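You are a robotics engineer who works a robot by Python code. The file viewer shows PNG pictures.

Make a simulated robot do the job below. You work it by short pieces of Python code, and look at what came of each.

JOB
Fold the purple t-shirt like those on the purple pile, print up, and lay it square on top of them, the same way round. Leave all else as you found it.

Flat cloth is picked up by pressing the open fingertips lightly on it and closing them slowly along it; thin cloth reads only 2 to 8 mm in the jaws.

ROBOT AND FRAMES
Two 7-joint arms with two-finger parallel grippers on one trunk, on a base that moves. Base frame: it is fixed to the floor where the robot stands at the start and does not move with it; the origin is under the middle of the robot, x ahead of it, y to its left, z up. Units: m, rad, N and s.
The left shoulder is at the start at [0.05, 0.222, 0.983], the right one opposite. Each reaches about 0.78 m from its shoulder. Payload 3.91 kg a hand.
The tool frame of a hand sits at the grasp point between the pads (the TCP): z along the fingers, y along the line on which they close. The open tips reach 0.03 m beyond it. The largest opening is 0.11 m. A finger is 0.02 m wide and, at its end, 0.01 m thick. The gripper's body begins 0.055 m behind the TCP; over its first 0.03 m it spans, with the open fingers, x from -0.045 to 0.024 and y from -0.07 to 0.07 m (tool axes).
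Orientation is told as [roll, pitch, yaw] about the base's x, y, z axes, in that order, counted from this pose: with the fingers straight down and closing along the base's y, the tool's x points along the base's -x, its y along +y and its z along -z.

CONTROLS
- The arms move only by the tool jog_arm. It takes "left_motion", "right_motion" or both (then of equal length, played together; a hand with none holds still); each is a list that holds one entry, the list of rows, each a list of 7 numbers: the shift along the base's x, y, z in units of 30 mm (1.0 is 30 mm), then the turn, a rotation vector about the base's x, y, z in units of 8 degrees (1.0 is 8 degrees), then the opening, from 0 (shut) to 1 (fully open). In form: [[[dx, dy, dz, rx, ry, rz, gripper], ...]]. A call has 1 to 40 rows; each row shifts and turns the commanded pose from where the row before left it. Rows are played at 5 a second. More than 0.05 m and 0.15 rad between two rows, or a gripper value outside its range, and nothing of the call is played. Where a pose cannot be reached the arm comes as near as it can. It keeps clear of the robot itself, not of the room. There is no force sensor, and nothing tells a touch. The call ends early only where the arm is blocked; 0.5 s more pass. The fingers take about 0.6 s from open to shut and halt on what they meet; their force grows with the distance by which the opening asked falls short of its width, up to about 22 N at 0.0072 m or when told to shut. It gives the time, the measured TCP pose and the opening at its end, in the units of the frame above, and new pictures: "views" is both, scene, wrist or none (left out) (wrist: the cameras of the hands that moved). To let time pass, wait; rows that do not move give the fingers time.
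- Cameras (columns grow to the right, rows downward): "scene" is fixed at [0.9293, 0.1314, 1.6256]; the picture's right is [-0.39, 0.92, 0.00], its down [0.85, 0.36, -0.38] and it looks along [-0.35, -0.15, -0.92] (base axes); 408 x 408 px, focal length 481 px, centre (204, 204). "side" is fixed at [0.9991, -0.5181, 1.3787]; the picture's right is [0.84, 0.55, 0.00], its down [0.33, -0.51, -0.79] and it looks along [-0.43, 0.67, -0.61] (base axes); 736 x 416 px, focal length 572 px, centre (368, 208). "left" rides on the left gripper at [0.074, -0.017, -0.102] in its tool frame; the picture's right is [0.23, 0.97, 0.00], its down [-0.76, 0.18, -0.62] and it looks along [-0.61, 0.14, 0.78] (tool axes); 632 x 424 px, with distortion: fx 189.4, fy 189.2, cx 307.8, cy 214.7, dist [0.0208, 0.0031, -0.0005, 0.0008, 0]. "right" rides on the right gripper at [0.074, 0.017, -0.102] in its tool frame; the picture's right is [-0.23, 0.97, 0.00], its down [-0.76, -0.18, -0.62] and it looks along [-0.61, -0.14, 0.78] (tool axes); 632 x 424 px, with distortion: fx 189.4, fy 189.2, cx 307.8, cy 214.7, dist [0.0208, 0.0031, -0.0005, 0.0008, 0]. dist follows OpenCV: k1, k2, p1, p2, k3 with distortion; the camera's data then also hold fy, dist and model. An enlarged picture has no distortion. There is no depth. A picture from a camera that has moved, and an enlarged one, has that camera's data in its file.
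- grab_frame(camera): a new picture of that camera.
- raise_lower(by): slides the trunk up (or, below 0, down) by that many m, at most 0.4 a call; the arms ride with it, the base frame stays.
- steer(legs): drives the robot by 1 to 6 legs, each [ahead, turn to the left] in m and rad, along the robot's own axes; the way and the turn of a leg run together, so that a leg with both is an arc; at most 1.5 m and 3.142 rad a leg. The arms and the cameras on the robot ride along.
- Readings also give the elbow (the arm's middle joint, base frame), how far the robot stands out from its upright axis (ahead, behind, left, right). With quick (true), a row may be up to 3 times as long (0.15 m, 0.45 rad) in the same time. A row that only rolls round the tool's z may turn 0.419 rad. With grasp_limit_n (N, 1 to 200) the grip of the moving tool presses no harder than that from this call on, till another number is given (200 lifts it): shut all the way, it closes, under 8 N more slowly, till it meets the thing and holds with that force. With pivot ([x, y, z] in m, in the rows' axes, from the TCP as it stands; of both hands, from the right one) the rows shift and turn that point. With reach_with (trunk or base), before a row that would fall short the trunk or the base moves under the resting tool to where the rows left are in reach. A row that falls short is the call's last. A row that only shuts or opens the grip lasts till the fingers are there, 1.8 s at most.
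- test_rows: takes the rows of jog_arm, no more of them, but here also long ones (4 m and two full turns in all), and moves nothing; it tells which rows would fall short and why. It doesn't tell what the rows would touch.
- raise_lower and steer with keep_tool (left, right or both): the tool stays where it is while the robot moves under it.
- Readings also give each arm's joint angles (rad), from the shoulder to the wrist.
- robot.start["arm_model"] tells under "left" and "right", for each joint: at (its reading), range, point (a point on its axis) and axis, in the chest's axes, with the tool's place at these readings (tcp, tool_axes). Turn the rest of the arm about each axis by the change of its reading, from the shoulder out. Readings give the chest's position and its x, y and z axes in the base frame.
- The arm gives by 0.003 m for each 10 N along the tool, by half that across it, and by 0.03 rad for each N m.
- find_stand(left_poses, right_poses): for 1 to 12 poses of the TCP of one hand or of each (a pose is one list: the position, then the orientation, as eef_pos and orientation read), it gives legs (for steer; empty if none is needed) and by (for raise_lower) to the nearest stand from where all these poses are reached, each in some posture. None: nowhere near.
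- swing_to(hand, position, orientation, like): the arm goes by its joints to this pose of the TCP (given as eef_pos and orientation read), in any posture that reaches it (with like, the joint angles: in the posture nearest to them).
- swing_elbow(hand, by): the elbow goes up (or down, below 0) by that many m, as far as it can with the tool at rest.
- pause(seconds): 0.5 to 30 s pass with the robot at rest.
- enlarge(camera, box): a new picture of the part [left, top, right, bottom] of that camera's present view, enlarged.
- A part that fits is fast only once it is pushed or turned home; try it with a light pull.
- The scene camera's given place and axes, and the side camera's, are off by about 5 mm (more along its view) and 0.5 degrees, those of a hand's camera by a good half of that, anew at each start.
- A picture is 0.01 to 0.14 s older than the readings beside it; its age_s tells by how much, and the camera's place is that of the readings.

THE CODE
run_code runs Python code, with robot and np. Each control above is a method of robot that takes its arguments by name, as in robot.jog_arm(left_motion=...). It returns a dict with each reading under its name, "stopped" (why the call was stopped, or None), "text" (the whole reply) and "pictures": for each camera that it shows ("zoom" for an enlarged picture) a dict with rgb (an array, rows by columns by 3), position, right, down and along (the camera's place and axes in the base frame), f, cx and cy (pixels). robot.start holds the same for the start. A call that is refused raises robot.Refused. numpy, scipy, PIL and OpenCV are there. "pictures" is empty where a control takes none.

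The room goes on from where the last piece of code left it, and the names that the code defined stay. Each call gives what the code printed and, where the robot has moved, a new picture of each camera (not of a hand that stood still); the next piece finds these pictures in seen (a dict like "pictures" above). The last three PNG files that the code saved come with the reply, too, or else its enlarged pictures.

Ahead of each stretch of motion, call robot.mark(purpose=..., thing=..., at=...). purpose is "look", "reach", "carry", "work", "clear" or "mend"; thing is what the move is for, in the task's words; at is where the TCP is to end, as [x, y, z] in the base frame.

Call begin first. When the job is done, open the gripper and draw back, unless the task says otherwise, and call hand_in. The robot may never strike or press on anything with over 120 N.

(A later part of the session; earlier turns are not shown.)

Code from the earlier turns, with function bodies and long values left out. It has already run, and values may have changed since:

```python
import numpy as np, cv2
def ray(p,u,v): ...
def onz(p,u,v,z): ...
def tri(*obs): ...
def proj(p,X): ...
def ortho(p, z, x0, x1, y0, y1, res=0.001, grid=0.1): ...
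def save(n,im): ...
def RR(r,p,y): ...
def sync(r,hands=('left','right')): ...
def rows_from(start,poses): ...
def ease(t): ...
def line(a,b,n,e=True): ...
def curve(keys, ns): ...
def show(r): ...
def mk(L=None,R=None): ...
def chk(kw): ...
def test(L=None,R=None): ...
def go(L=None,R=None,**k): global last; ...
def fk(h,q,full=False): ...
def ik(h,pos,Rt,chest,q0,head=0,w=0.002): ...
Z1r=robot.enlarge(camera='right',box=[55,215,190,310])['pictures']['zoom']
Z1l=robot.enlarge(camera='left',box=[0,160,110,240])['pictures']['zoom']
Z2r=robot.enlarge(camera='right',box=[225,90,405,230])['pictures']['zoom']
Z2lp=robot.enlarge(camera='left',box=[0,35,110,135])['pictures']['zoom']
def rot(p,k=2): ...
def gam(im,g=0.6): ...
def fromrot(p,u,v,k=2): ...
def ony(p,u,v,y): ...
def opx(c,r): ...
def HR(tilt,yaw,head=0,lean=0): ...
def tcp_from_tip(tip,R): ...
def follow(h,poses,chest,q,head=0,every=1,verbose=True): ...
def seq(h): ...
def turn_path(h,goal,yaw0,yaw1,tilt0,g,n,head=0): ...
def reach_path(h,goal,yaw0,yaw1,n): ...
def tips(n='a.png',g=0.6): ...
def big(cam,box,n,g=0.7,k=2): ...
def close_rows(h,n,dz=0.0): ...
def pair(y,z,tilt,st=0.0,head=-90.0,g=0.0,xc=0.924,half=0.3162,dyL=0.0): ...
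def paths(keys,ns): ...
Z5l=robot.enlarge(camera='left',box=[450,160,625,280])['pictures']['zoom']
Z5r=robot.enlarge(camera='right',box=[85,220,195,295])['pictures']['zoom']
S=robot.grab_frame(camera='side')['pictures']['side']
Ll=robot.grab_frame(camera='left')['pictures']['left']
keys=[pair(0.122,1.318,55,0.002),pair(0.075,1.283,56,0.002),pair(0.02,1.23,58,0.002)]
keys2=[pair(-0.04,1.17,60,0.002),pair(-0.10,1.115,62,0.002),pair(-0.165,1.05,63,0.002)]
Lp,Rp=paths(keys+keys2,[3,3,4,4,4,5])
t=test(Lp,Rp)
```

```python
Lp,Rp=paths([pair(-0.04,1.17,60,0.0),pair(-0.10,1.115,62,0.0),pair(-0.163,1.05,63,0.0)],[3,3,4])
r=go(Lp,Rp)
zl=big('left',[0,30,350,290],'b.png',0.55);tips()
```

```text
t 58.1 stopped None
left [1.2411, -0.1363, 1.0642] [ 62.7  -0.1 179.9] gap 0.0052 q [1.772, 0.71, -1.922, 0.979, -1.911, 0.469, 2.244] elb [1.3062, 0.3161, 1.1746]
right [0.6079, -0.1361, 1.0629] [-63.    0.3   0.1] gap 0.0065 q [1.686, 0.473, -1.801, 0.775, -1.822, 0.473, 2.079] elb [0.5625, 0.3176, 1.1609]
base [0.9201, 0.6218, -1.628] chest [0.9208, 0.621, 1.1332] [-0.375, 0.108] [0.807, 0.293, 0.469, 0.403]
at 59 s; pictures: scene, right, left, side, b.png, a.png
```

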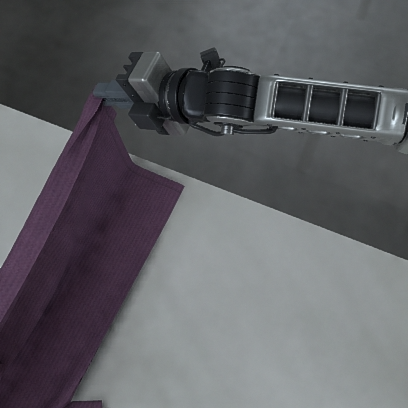

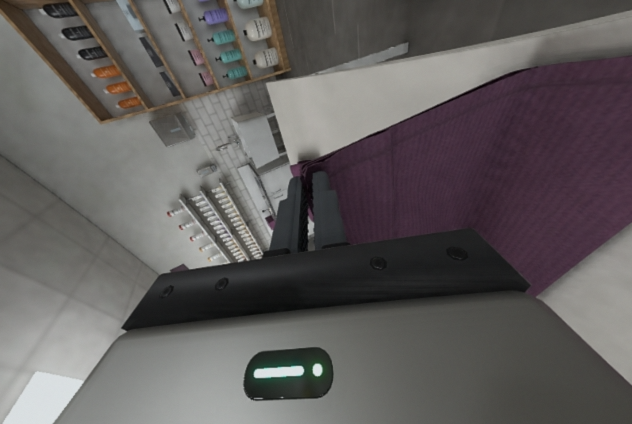

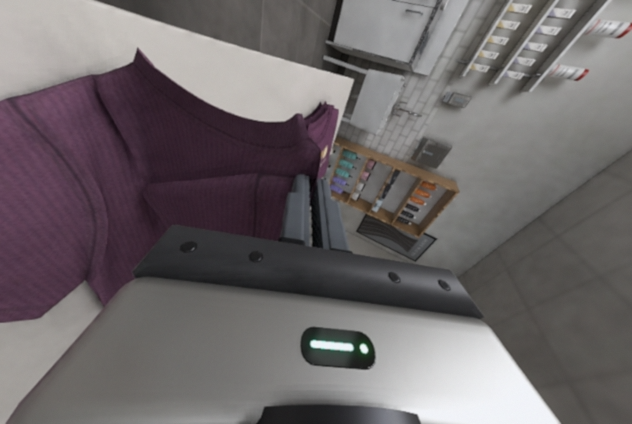

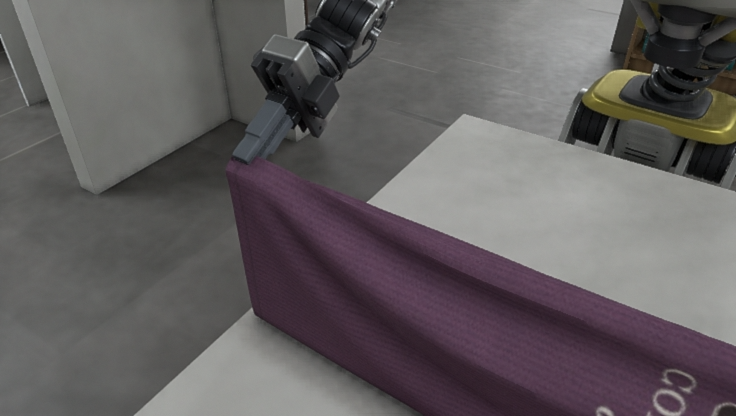

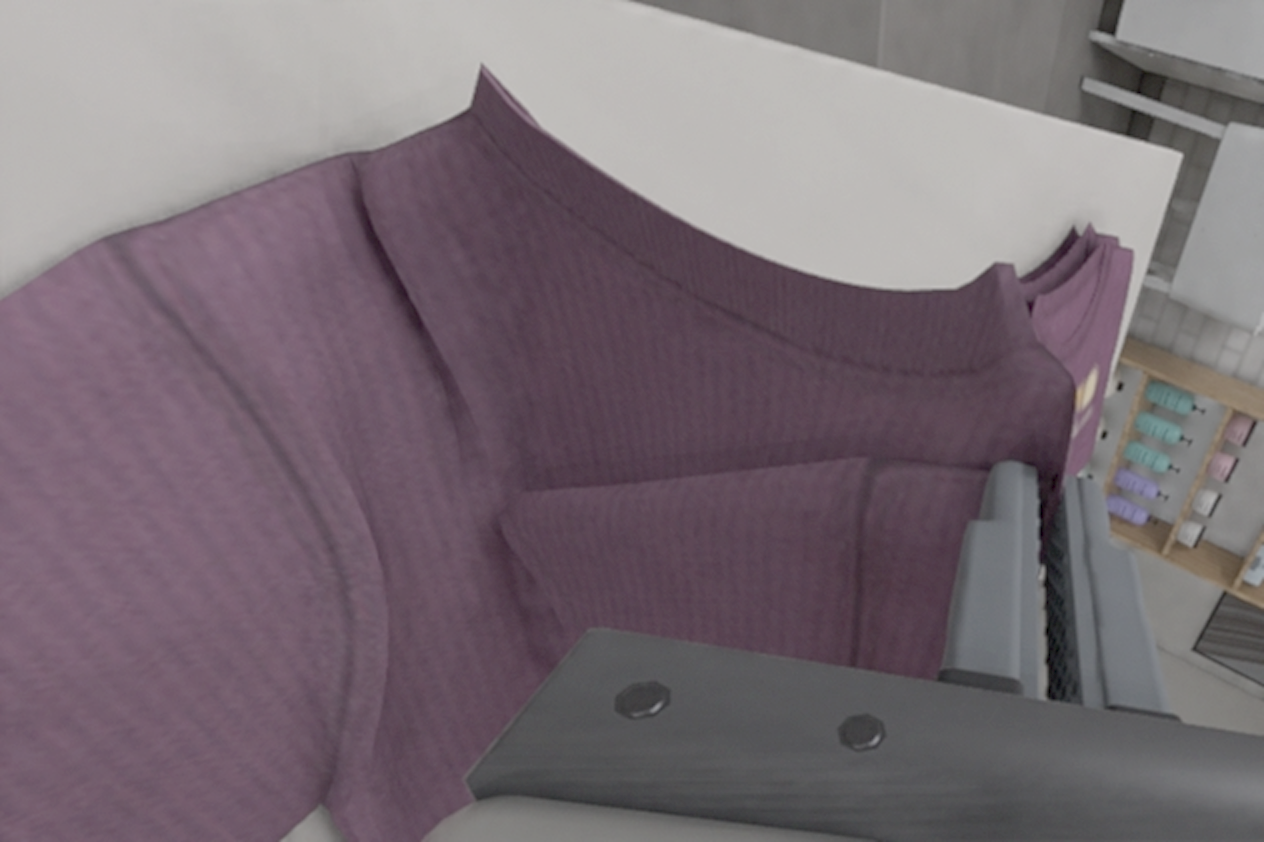

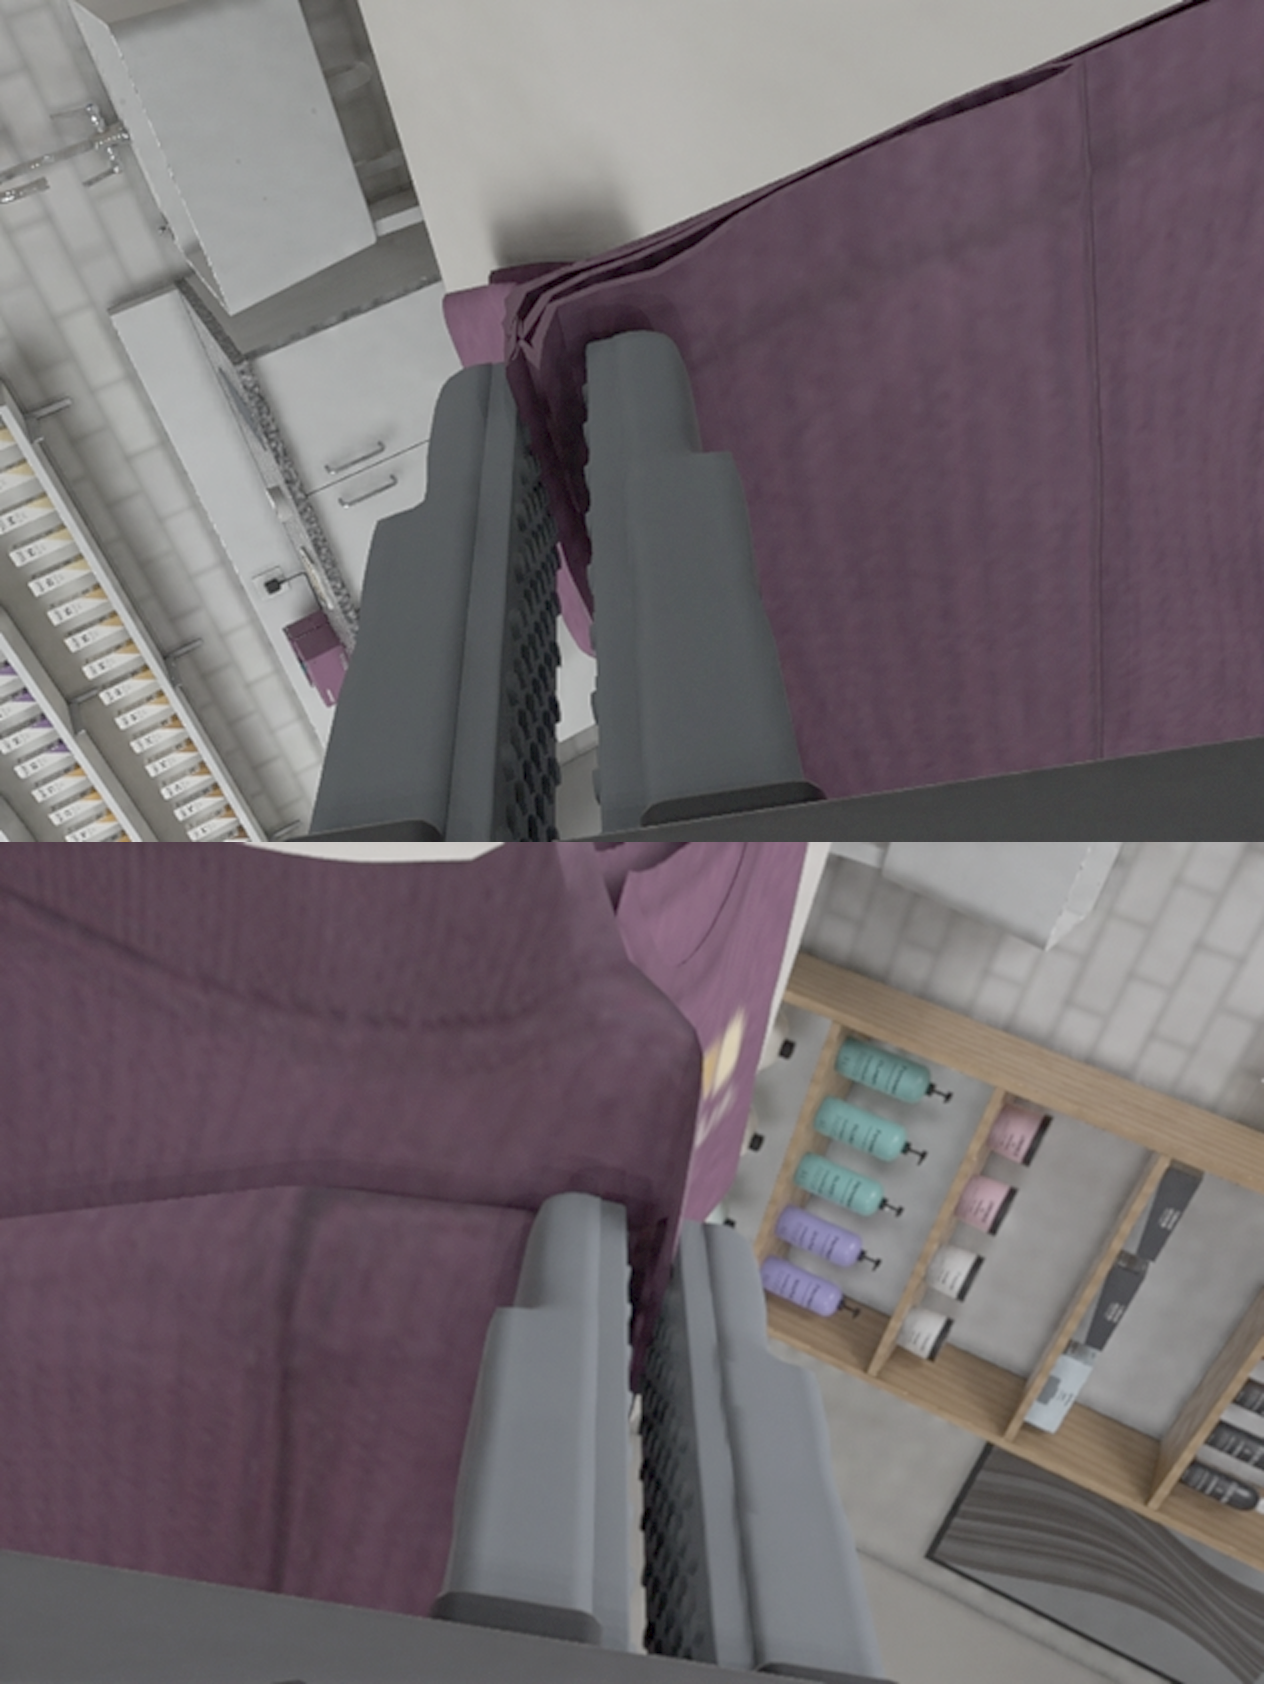

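```python
P6=dict(seen)
print('hem corner',onz(P6['scene'],184,186,.803),'pit',onz(P6['scene'],71,401,.803),onz(P6['left'],86,280,.803))
print('shoulder pt',onz(P6['left'],15,98,.803),'bend',onz(P6['left'],100,76,.81))
Zs=robot.enlarge(camera='scene',box=[0,100,308,408])['pictures']['zoom']
save('a.png',gam(np.hstack([ortho(Zs,0.803,0.55,1.35,-0.3,0.2,0.001,0.05),ortho(P6['left'],0.803,0.55,1.35,-0.3,0.2,0.001,0.05),ortho(P6['side'],0.803,0.55,1.35,-0.3,0.2,0.001,0.05)])))
```

```text
hem corner [ 0.5944 -0.0518  0.803 ] pit [ 1.0069 -0.0644  0.803 ] [ 1.006  -0.0618  0.803 ]
shoulder pt [ 1.2302 -0.101   0.803 ] bend [ 1.2526 -0.1581  0.81  ]
at 59 s; pictures: a.png
```

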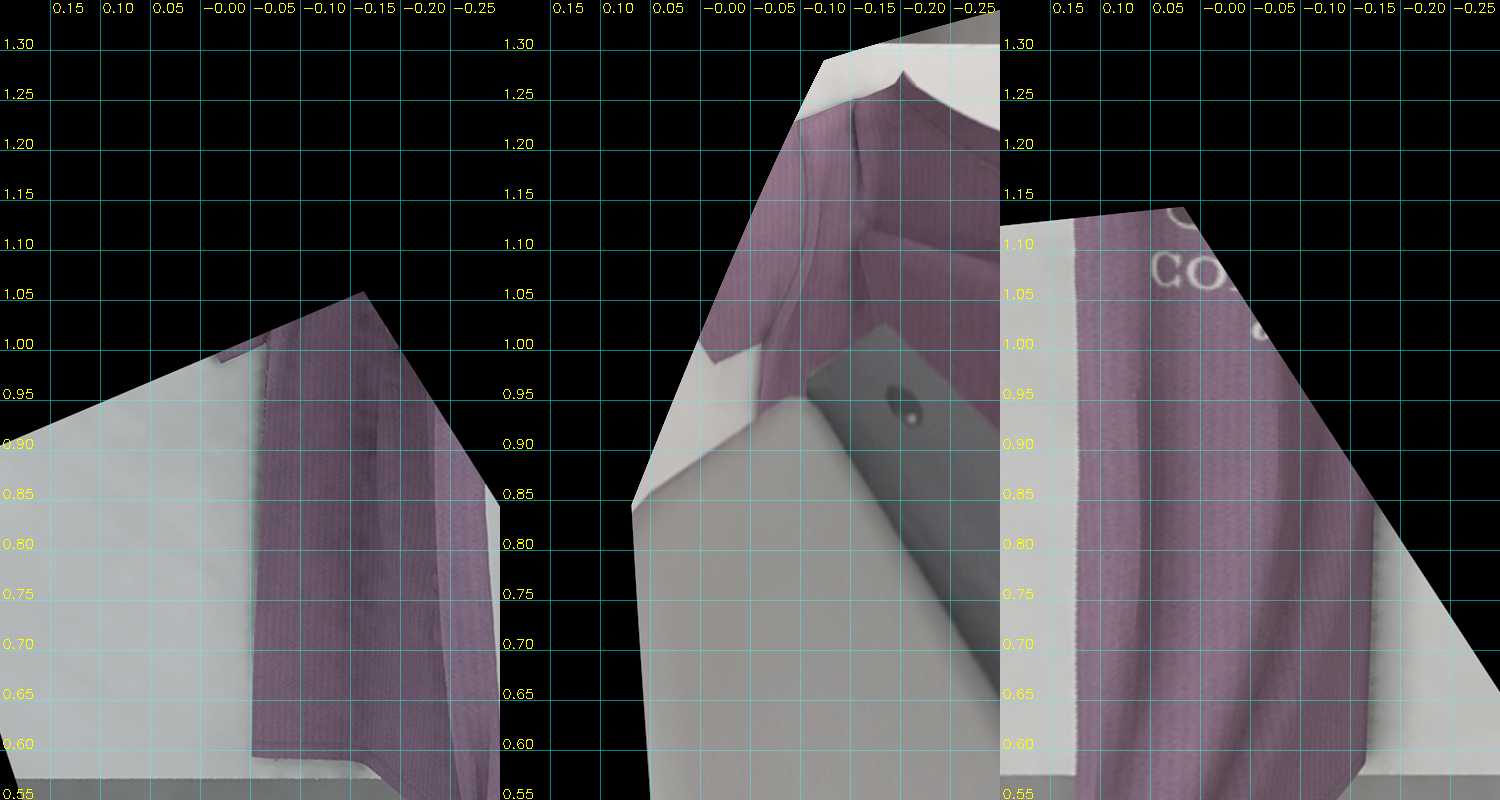

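```python
keys=[pair(-0.125,1.015,60,0.001,-90.2),pair(-0.02,0.905,48,0.0015,-90.9),pair(0.03,0.86,43,0.0015,-91.2)]
Lp,Rp=paths(keys,[3,8,4]);t=test(Lp,Rp)
if 'every row' in t['text']:
    r=go(Lp,Rp)
    zr=robot.enlarge(camera='right',box=[200,70,460,250])['pictures']['zoom']
    zl=robot.enlarge(camera='left',box=[170,70,430,250])['pictures']['zoom']
    save('a.png',np.vstack([gam(cv2.resize(z['rgb'],None,fx=2,fy=2,interpolation=cv2.INTER_CUBIC),.55) for z in (zr,zl)]))
```

```text
left_motion 15 max step 0.0184 max turn 0.026
right_motion 15 max step 0.0191 max turn 0.026
every row is in reach
t 62.9 stopped None
left [1.2456, 0.0444, 0.8805] [ 43.1  -0.1 178.8] gap 0.0051 q [1.642, 1.121, -2.042, 1.705, -2.316, 0.644, 2.665] elb [1.391, 0.3987, 1.1328]
right [0.6082, 0.0578, 0.8809] [-42.9   0.3  -0.9] gap 0.0065 q [1.592, 0.932, -1.97, 1.676, -2.339, 0.717, 2.728] elb [0.4575, 0.4031, 1.1287]
base [0.9201, 0.6217, -1.628] chest [0.9209, 0.6212, 1.1333] [-0.375, 0.108] [0.612, 0.293, 0.55, 0.52]
at 63 s; pictures: scene, right, left, side, a.png
```

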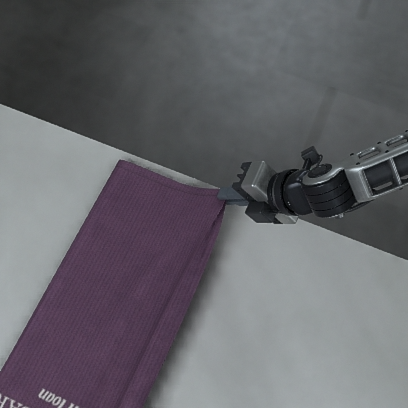

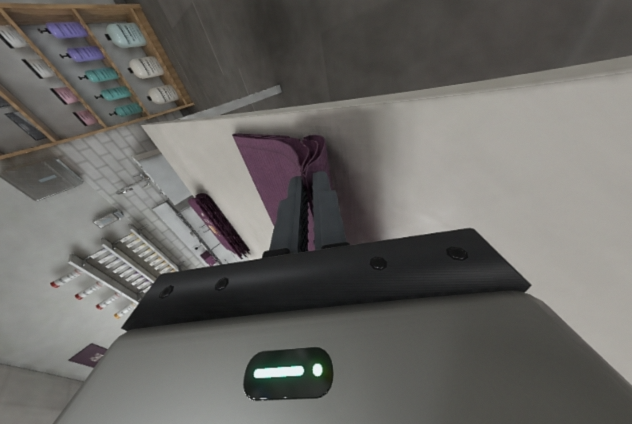

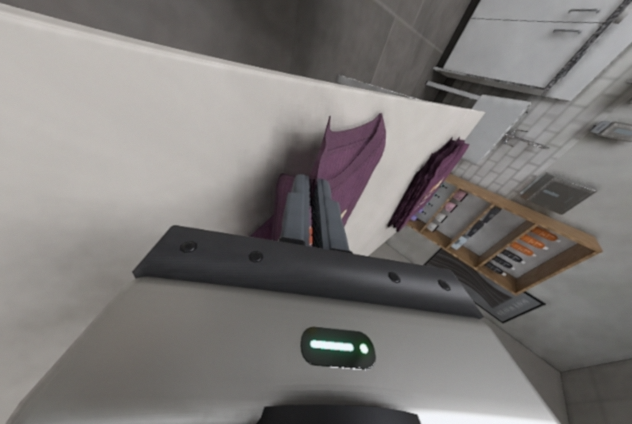

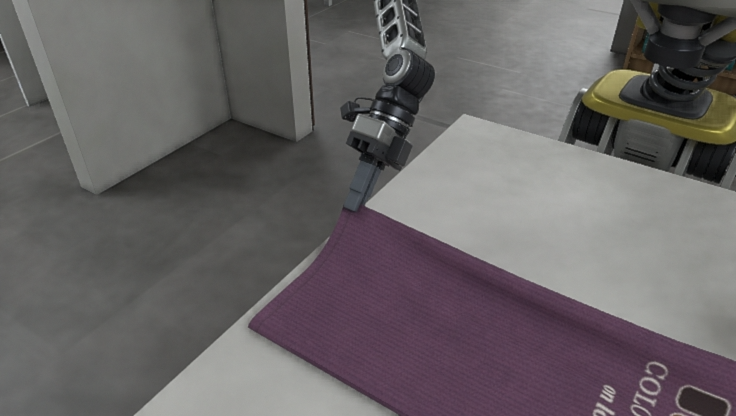

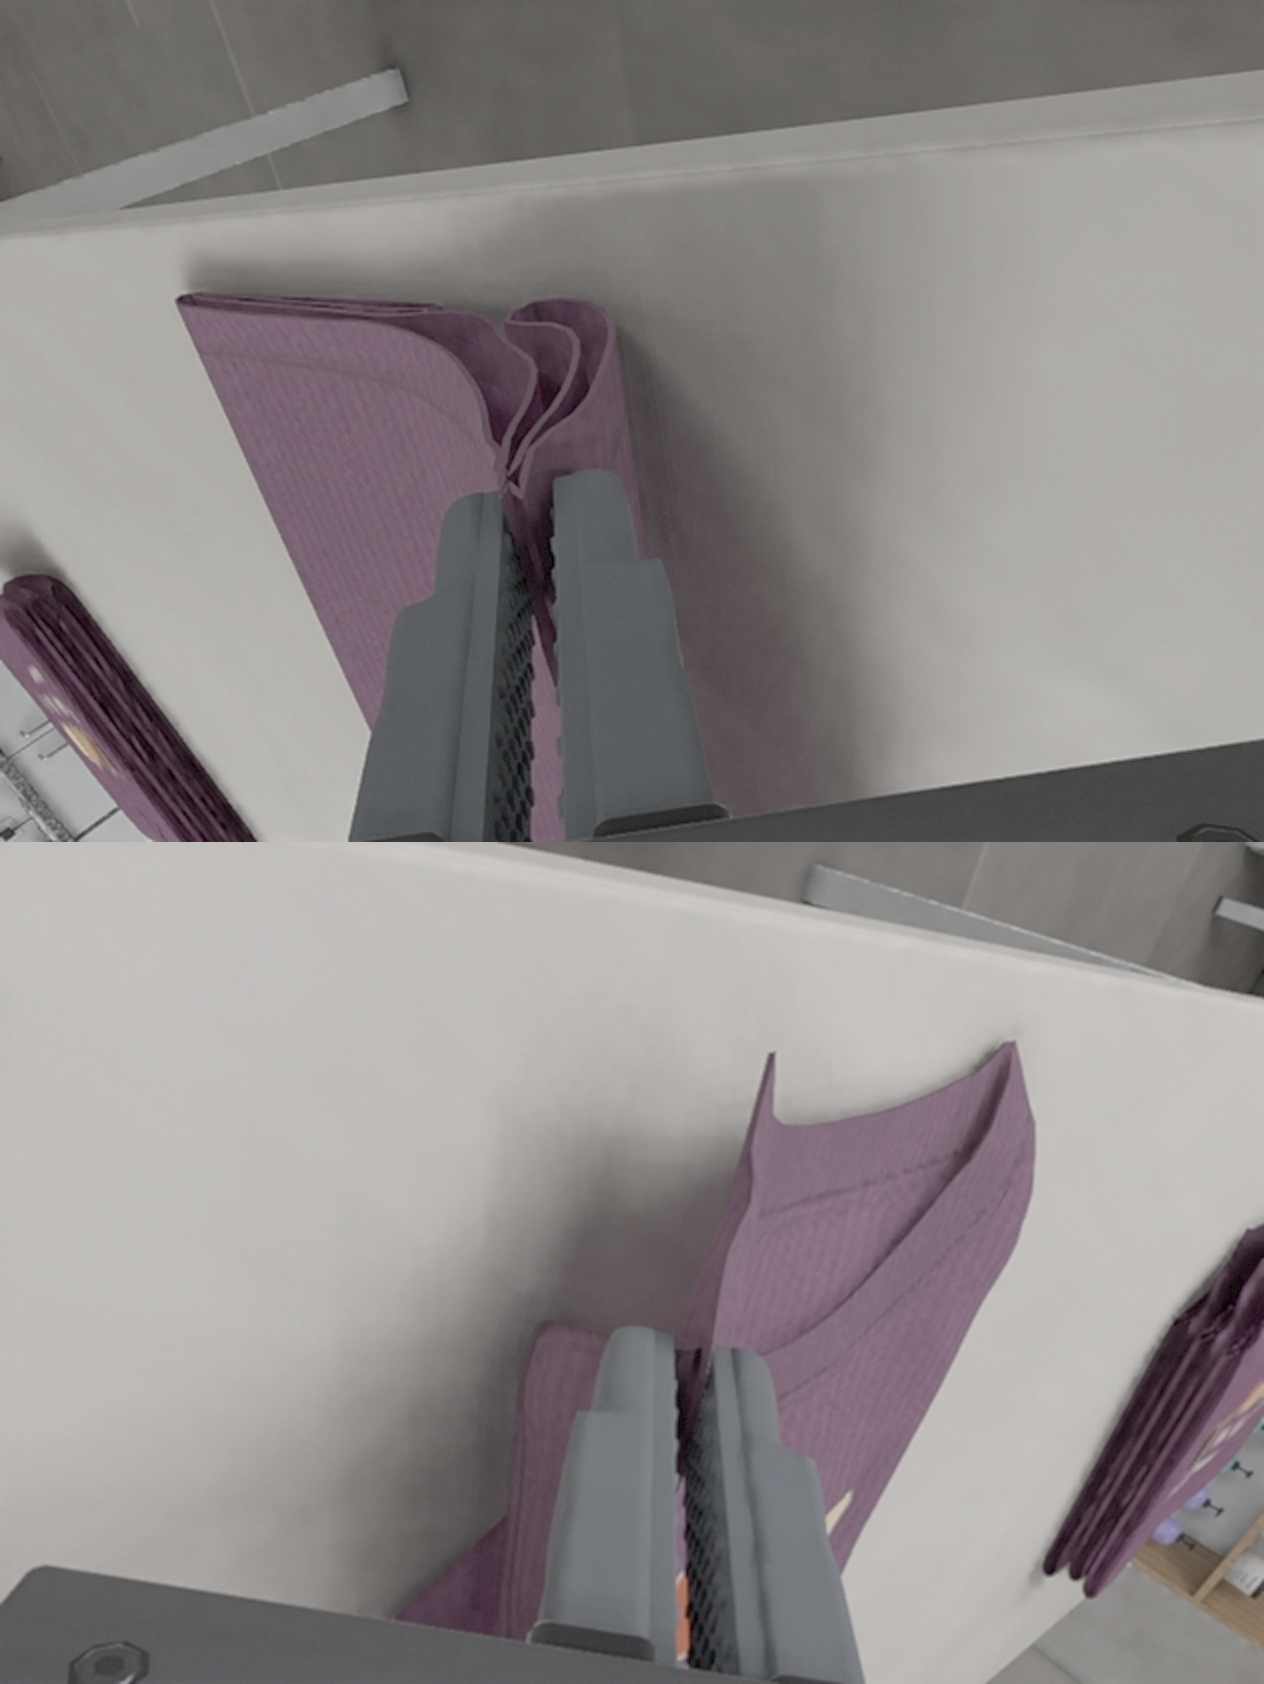

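```python
print('B fold before',onz(seen['scene'],120,159,.808),onz(seen['scene'],0,372,.808),onz(seen['side'],248,326,.808))
keys=[pair(0.062,0.832,41,0.0015,-91.3),pair(0.086,0.817,40,0.0015,-91.3)]
Lp,Rp=paths(keys,[3,4]);t=test(Lp,Rp)
if 'every row' in t['text']:
    r=go(Lp,Rp)
    zr=robot.enlarge(camera='right',box=[200,70,460,250])['pictures']['zoom']
    zl=robot.enlarge(camera='left',box=[170,70,430,250])['pictures']['zoom']
    save('a.png',np.vstack([gam(cv2.resize(z['rgb'],None,fx=2,fy=2,interpolation=cv2.INTER_CUBIC),.55) for z in (zr,zl)]))
    def tops(z=0.81,y0=-0.3,y1=0.2,n='b.png',cams=('scene','side','left')):
        save(n,gam(np.hstack([ortho(robot.grab_frame(camera=c)['pictures'][c],z,0.55,1.35,y0,y1,0.001,0.05) for c in cams])))
    tops()
```

```text
B fold before [ 0.5924 -0.1867  0.808 ] [ 1.0131 -0.1894  0.808 ] [ 0.5982 -0.1877  0.808 ]
left_motion 7 max step 0.016 max turn 0.012
right_motion 7 max step 0.0164 max turn 0.012
every row is in reach
t 65.1 stopped None
left [1.2434, 0.0972, 0.8405] [ 39.9  -0.2 178.7] gap 0.0051 q [1.492, 1.218, -1.983, 1.852, -2.47, 0.686, 2.759] elb [1.4062, 0.4223, 1.1167]
right [0.6083, 0.1133, 0.8397] [-39.8  -0.1  -1.2] gap 0.0065 q [1.401, 1.047, -1.861, 1.831, -2.487, 0.784, 2.784] elb [0.4395, 0.4384, 1.0997]
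base [0.9201, 0.6217, -1.628] chest [0.9208, 0.6208, 1.1336] [-0.375, 0.108] [0.555, 0.293, 0.562, 0.538]
at 65 s; pictures: scene, right, left, side, a.png, b.png
```

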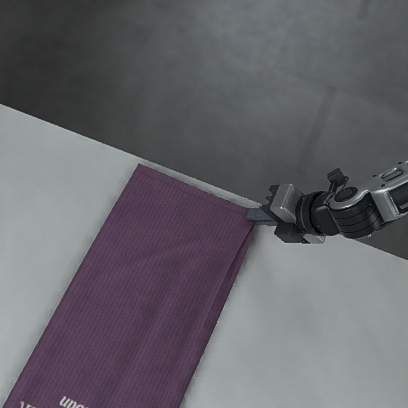

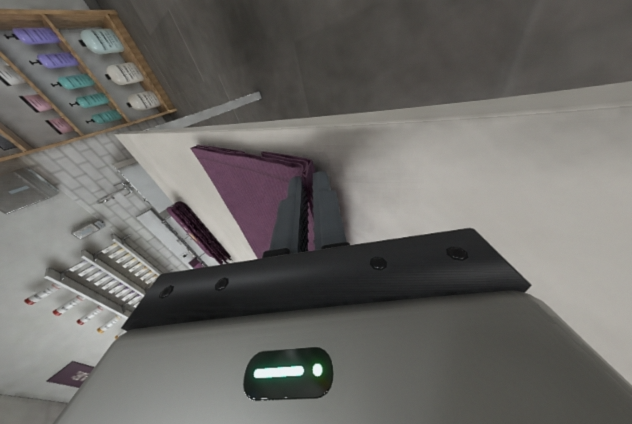

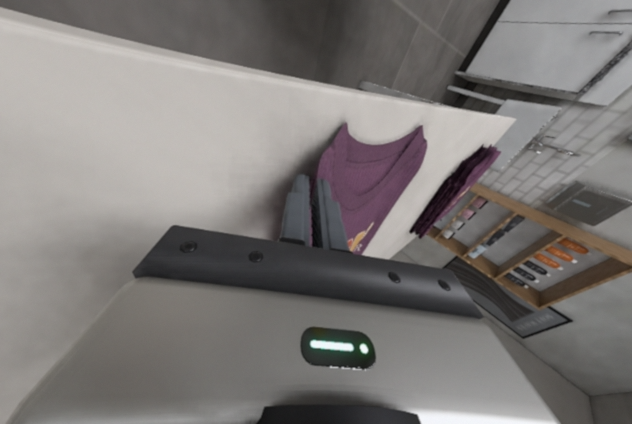

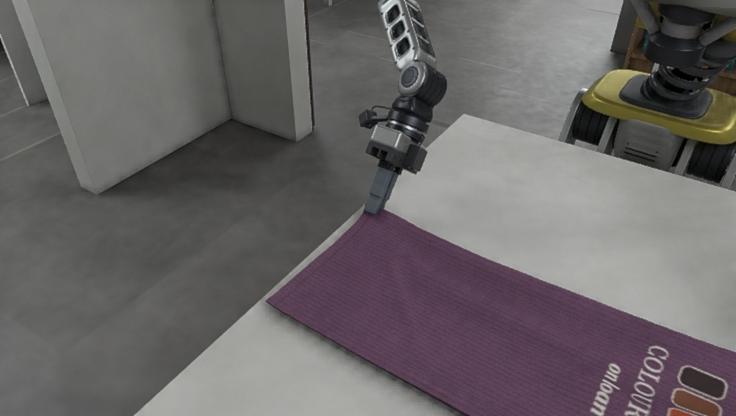

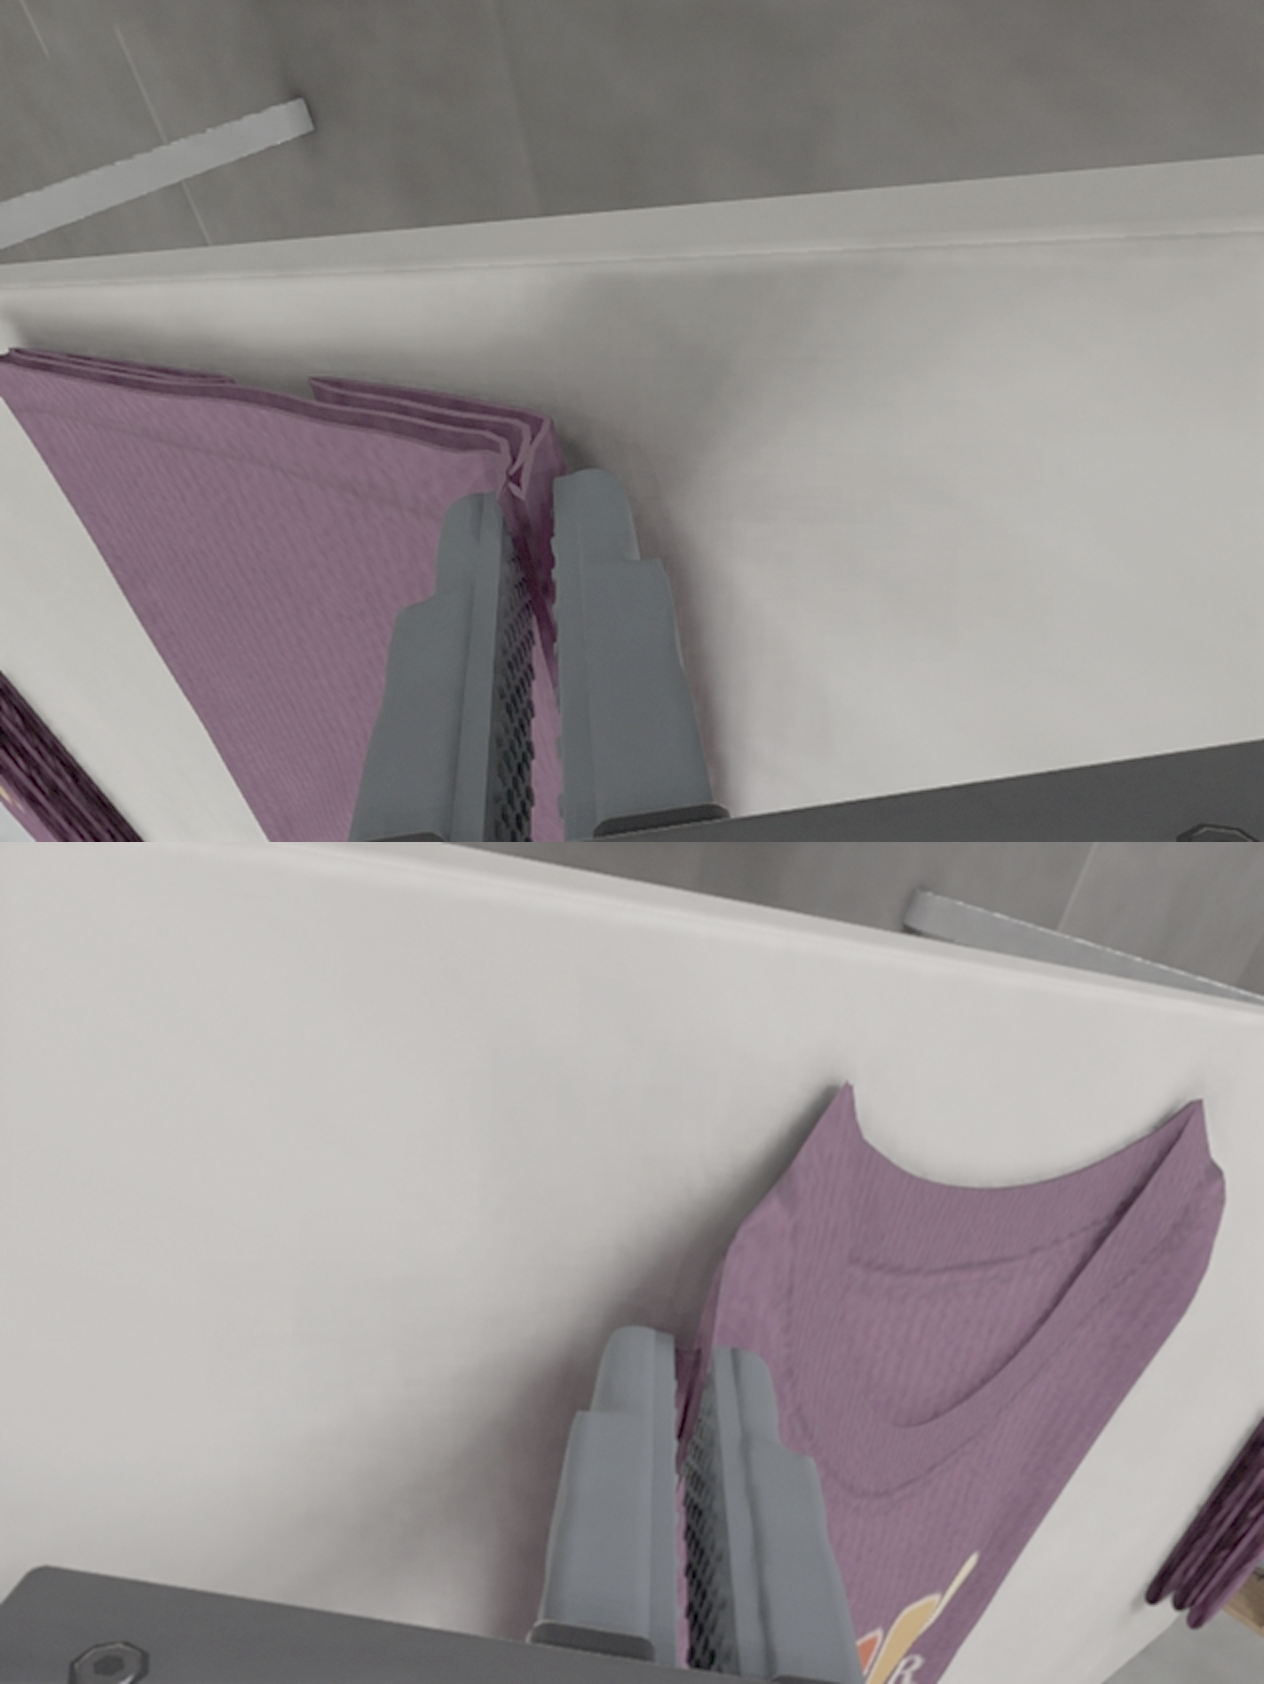

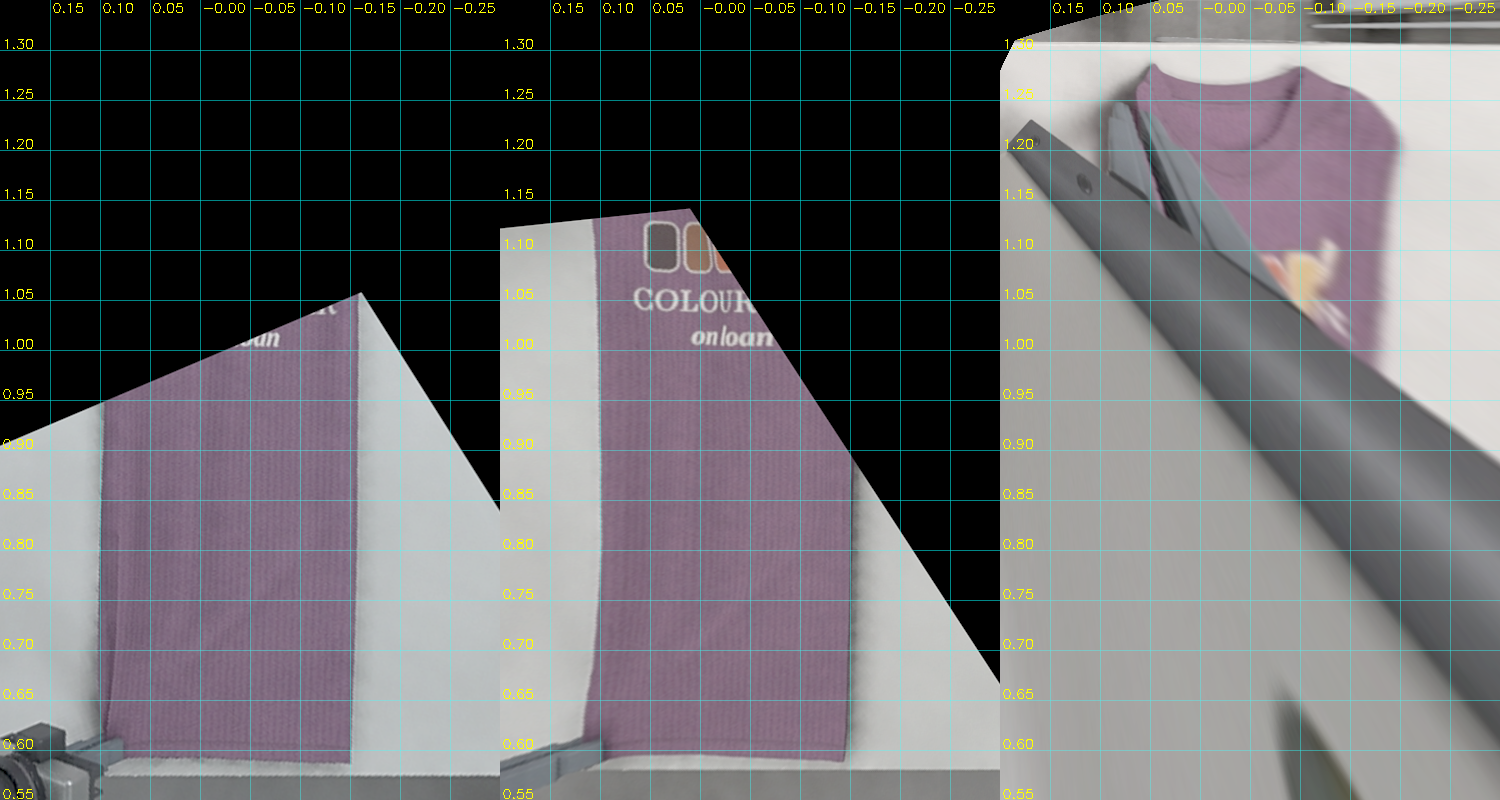

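```python
def h2(p,u,v): return (p,u/2,v/2)
pile={}
pile['tipL']=tri(h2(Z5l,738,220),fromrot(Z2lp,663,121),(Z1l,178,373))
pile['tipR']=tri(h2(Z5l,1058,131),fromrot(Z2lp,1008,97),fromrot(Z2r,408,116))
pile['farR']=tri(h2(Z5l,1143,187),fromrot(Z2r,515,58))
pile['nearL']=tri(h2(Z5l,212,772),fromrot(Z2r,888,690),h2(Z5r,385,1105-842),(Z1r,300,120))
pile['nearR']=tri(h2(Z5l,645,642),h2(Z5r,160,1245-842),(Z1r,80,257))
pile['farL']=tri(h2(Z5l,578,342),fromrot(Z2lp,668,205),(Z1l,191,333))
pile['orange']=tri(h2(Z5l,620,505),fromrot(Z2r,625,268),h2(Z5r,715,1465-842))
for k,v in pile.items(): print(k,v)
for a,b in(('tipL','tipR'),('nearL','nearR'),('farL','farR'),('nearL','farL'),('nearR','farR')):
    d=pile[b][0]-pile[a][0];print(a,b,np.linalg.norm(d[:2]).round(4),np.degrees(np.arctan2(d[1],d[0])).round(1))
print('hem: B seam',onz(zr,233/2,382/2,.803),'A seam',onz(zr,310/2,378/2,.803),'A fold',onz(zr,550/2,420/2,.803))
```

```text
tipL (array([ 1.1725, -0.6048,  0.8439]), [0.0022, 0.0034, 0.0031])
tipR (array([ 1.2201, -0.7408,  0.8446]), [0.0041, 0.0018, 0.0034])
farR (array([ 1.2047, -0.8074,  0.8563]), [0.0034, 0.0034])
nearL (array([ 0.8293, -0.6591,  0.8507]), [0.0036, 0.0037, 0.0041, 0.0013])
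nearR (array([ 0.9101, -0.9188,  0.8475]), [0.0053, 0.0038, 0.0015])
farL (array([ 1.1227, -0.5619,  0.8552]), [0.0028, 0.0047, 0.0036])
orange (array([ 1.0266, -0.7326,  0.8509]), [0.0018, 0.0047, 0.0039])
tipL tipR 0.1441 -70.7
nearL nearR 0.272 -72.7
farL farR 0.2589 -71.5
nearL farL 0.3091 18.3
nearR farR 0.3149 20.7
hem: B seam [ 0.5904 -0.0044  0.803 ] A seam [0.5881 0.0275 0.803 ] A fold [0.5926 0.0925 0.803 ]
at 65 s; pictures: none, as the robot has not moved
```

```python
g1=0.2
keys=[pair(0.087,0.821,40,0.0015,-91.3,g=g1),pair(0.089,0.823,40,0.0015,-91.3,g=g1),pair(0.13,0.85,40,0.0015,-91.3,g=g1),pair(0.17,0.93,28,0.0,-91.8,g=0.6),pair(0.17,1.05,12,-0.01,-92.5,g=0.6)]
Lp,Rp=paths(keys,[2,2,4,4,5]);t=test(Lp,Rp)
if 'every row' in t['text']:
    robot.mark(purpose='clear',thing='purple t-shirt',at=[0.62,0.19,1.08])
    r=go(Lp,Rp)
    tops(0.812,cams=('scene','side','left','right'))
```

```text
left_motion 17 max step 0.0269 max turn 0.056
right_motion 17 max step 0.0265 max turn 0.056
every row is in reach
t 69.1 stopped None
left [1.2341, 0.1652, 1.0789] [ 11.7  -0.1 177.6] gap 0.0659 q [1.986, 1.194, -1.635, 1.822, -1.466, 1.679, 2.218] elb [1.4006, 0.4236, 1.1844]
right [0.6195, 0.1893, 1.0797] [-12.1   0.1  -2.3] gap 0.0666 q [1.929, 1.04, -1.58, 1.843, -1.466, 1.663, 2.36] elb [0.4403, 0.4421, 1.1911]
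base [0.9201, 0.6218, -1.628] chest [0.9207, 0.6209, 1.1332] [-0.375, 0.108] [0.498, 0.293, 0.554, 0.532]
at 69 s; pictures: scene, right, left, side, b.png
```

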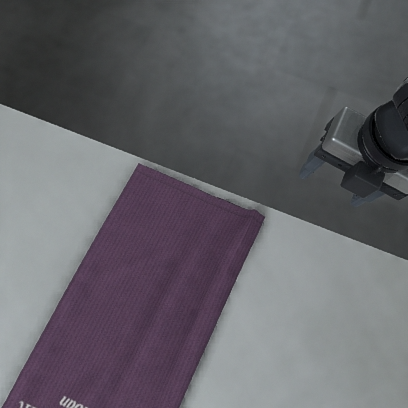

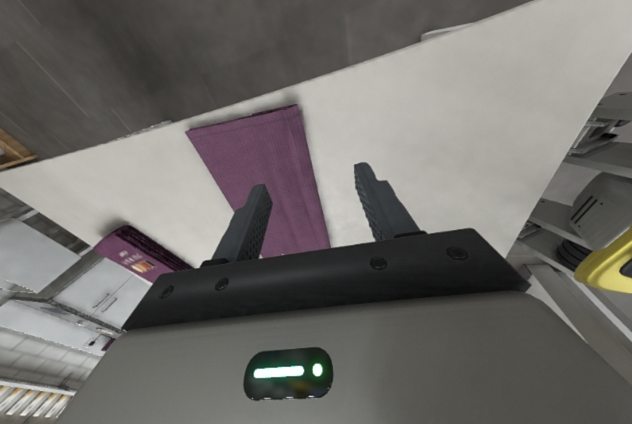

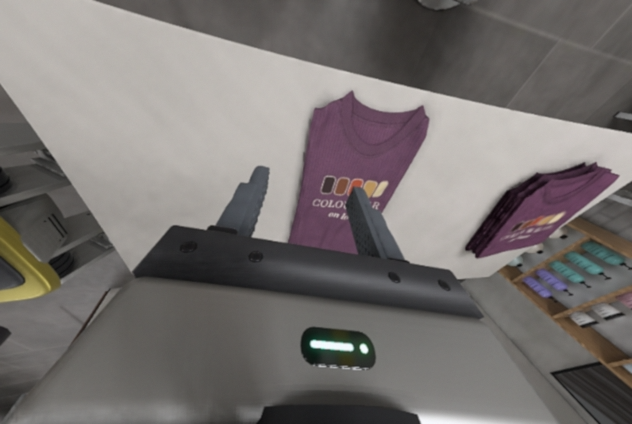

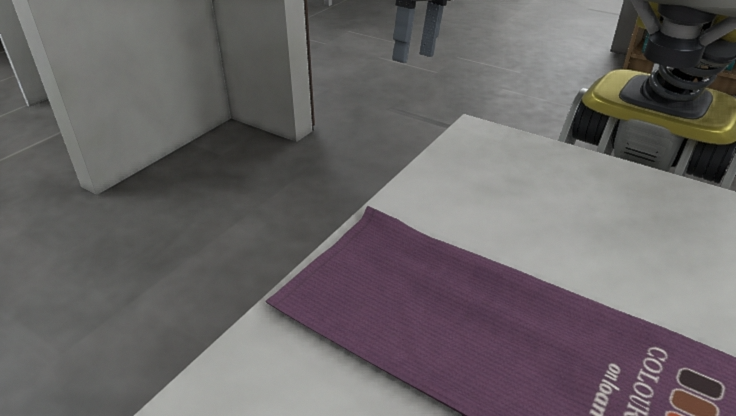

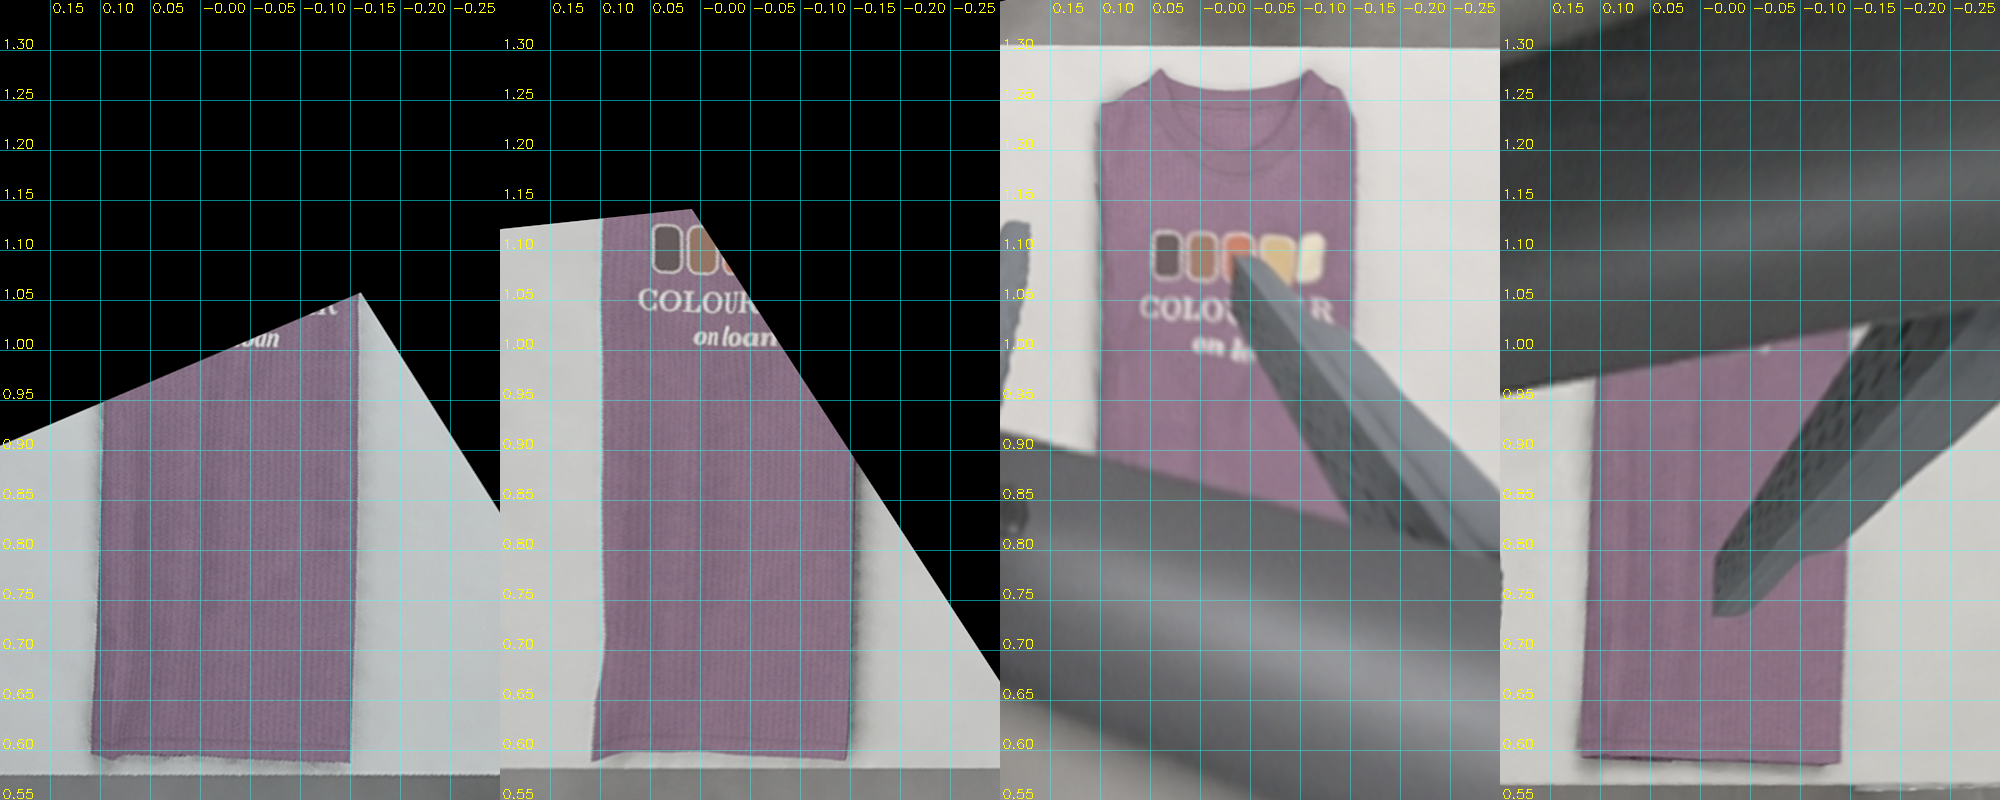

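```python
P7=dict(seen)
Z7l=big('left',[270,80,450,260],'a.png',0.7)
Z7p=big('left',[455,150,630,270],'b.png',0.6)
Z7r=big('right',[175,85,345,200],'c.png',0.6)
```

```text
at 69 s; pictures: a.png, b.png, c.png
```

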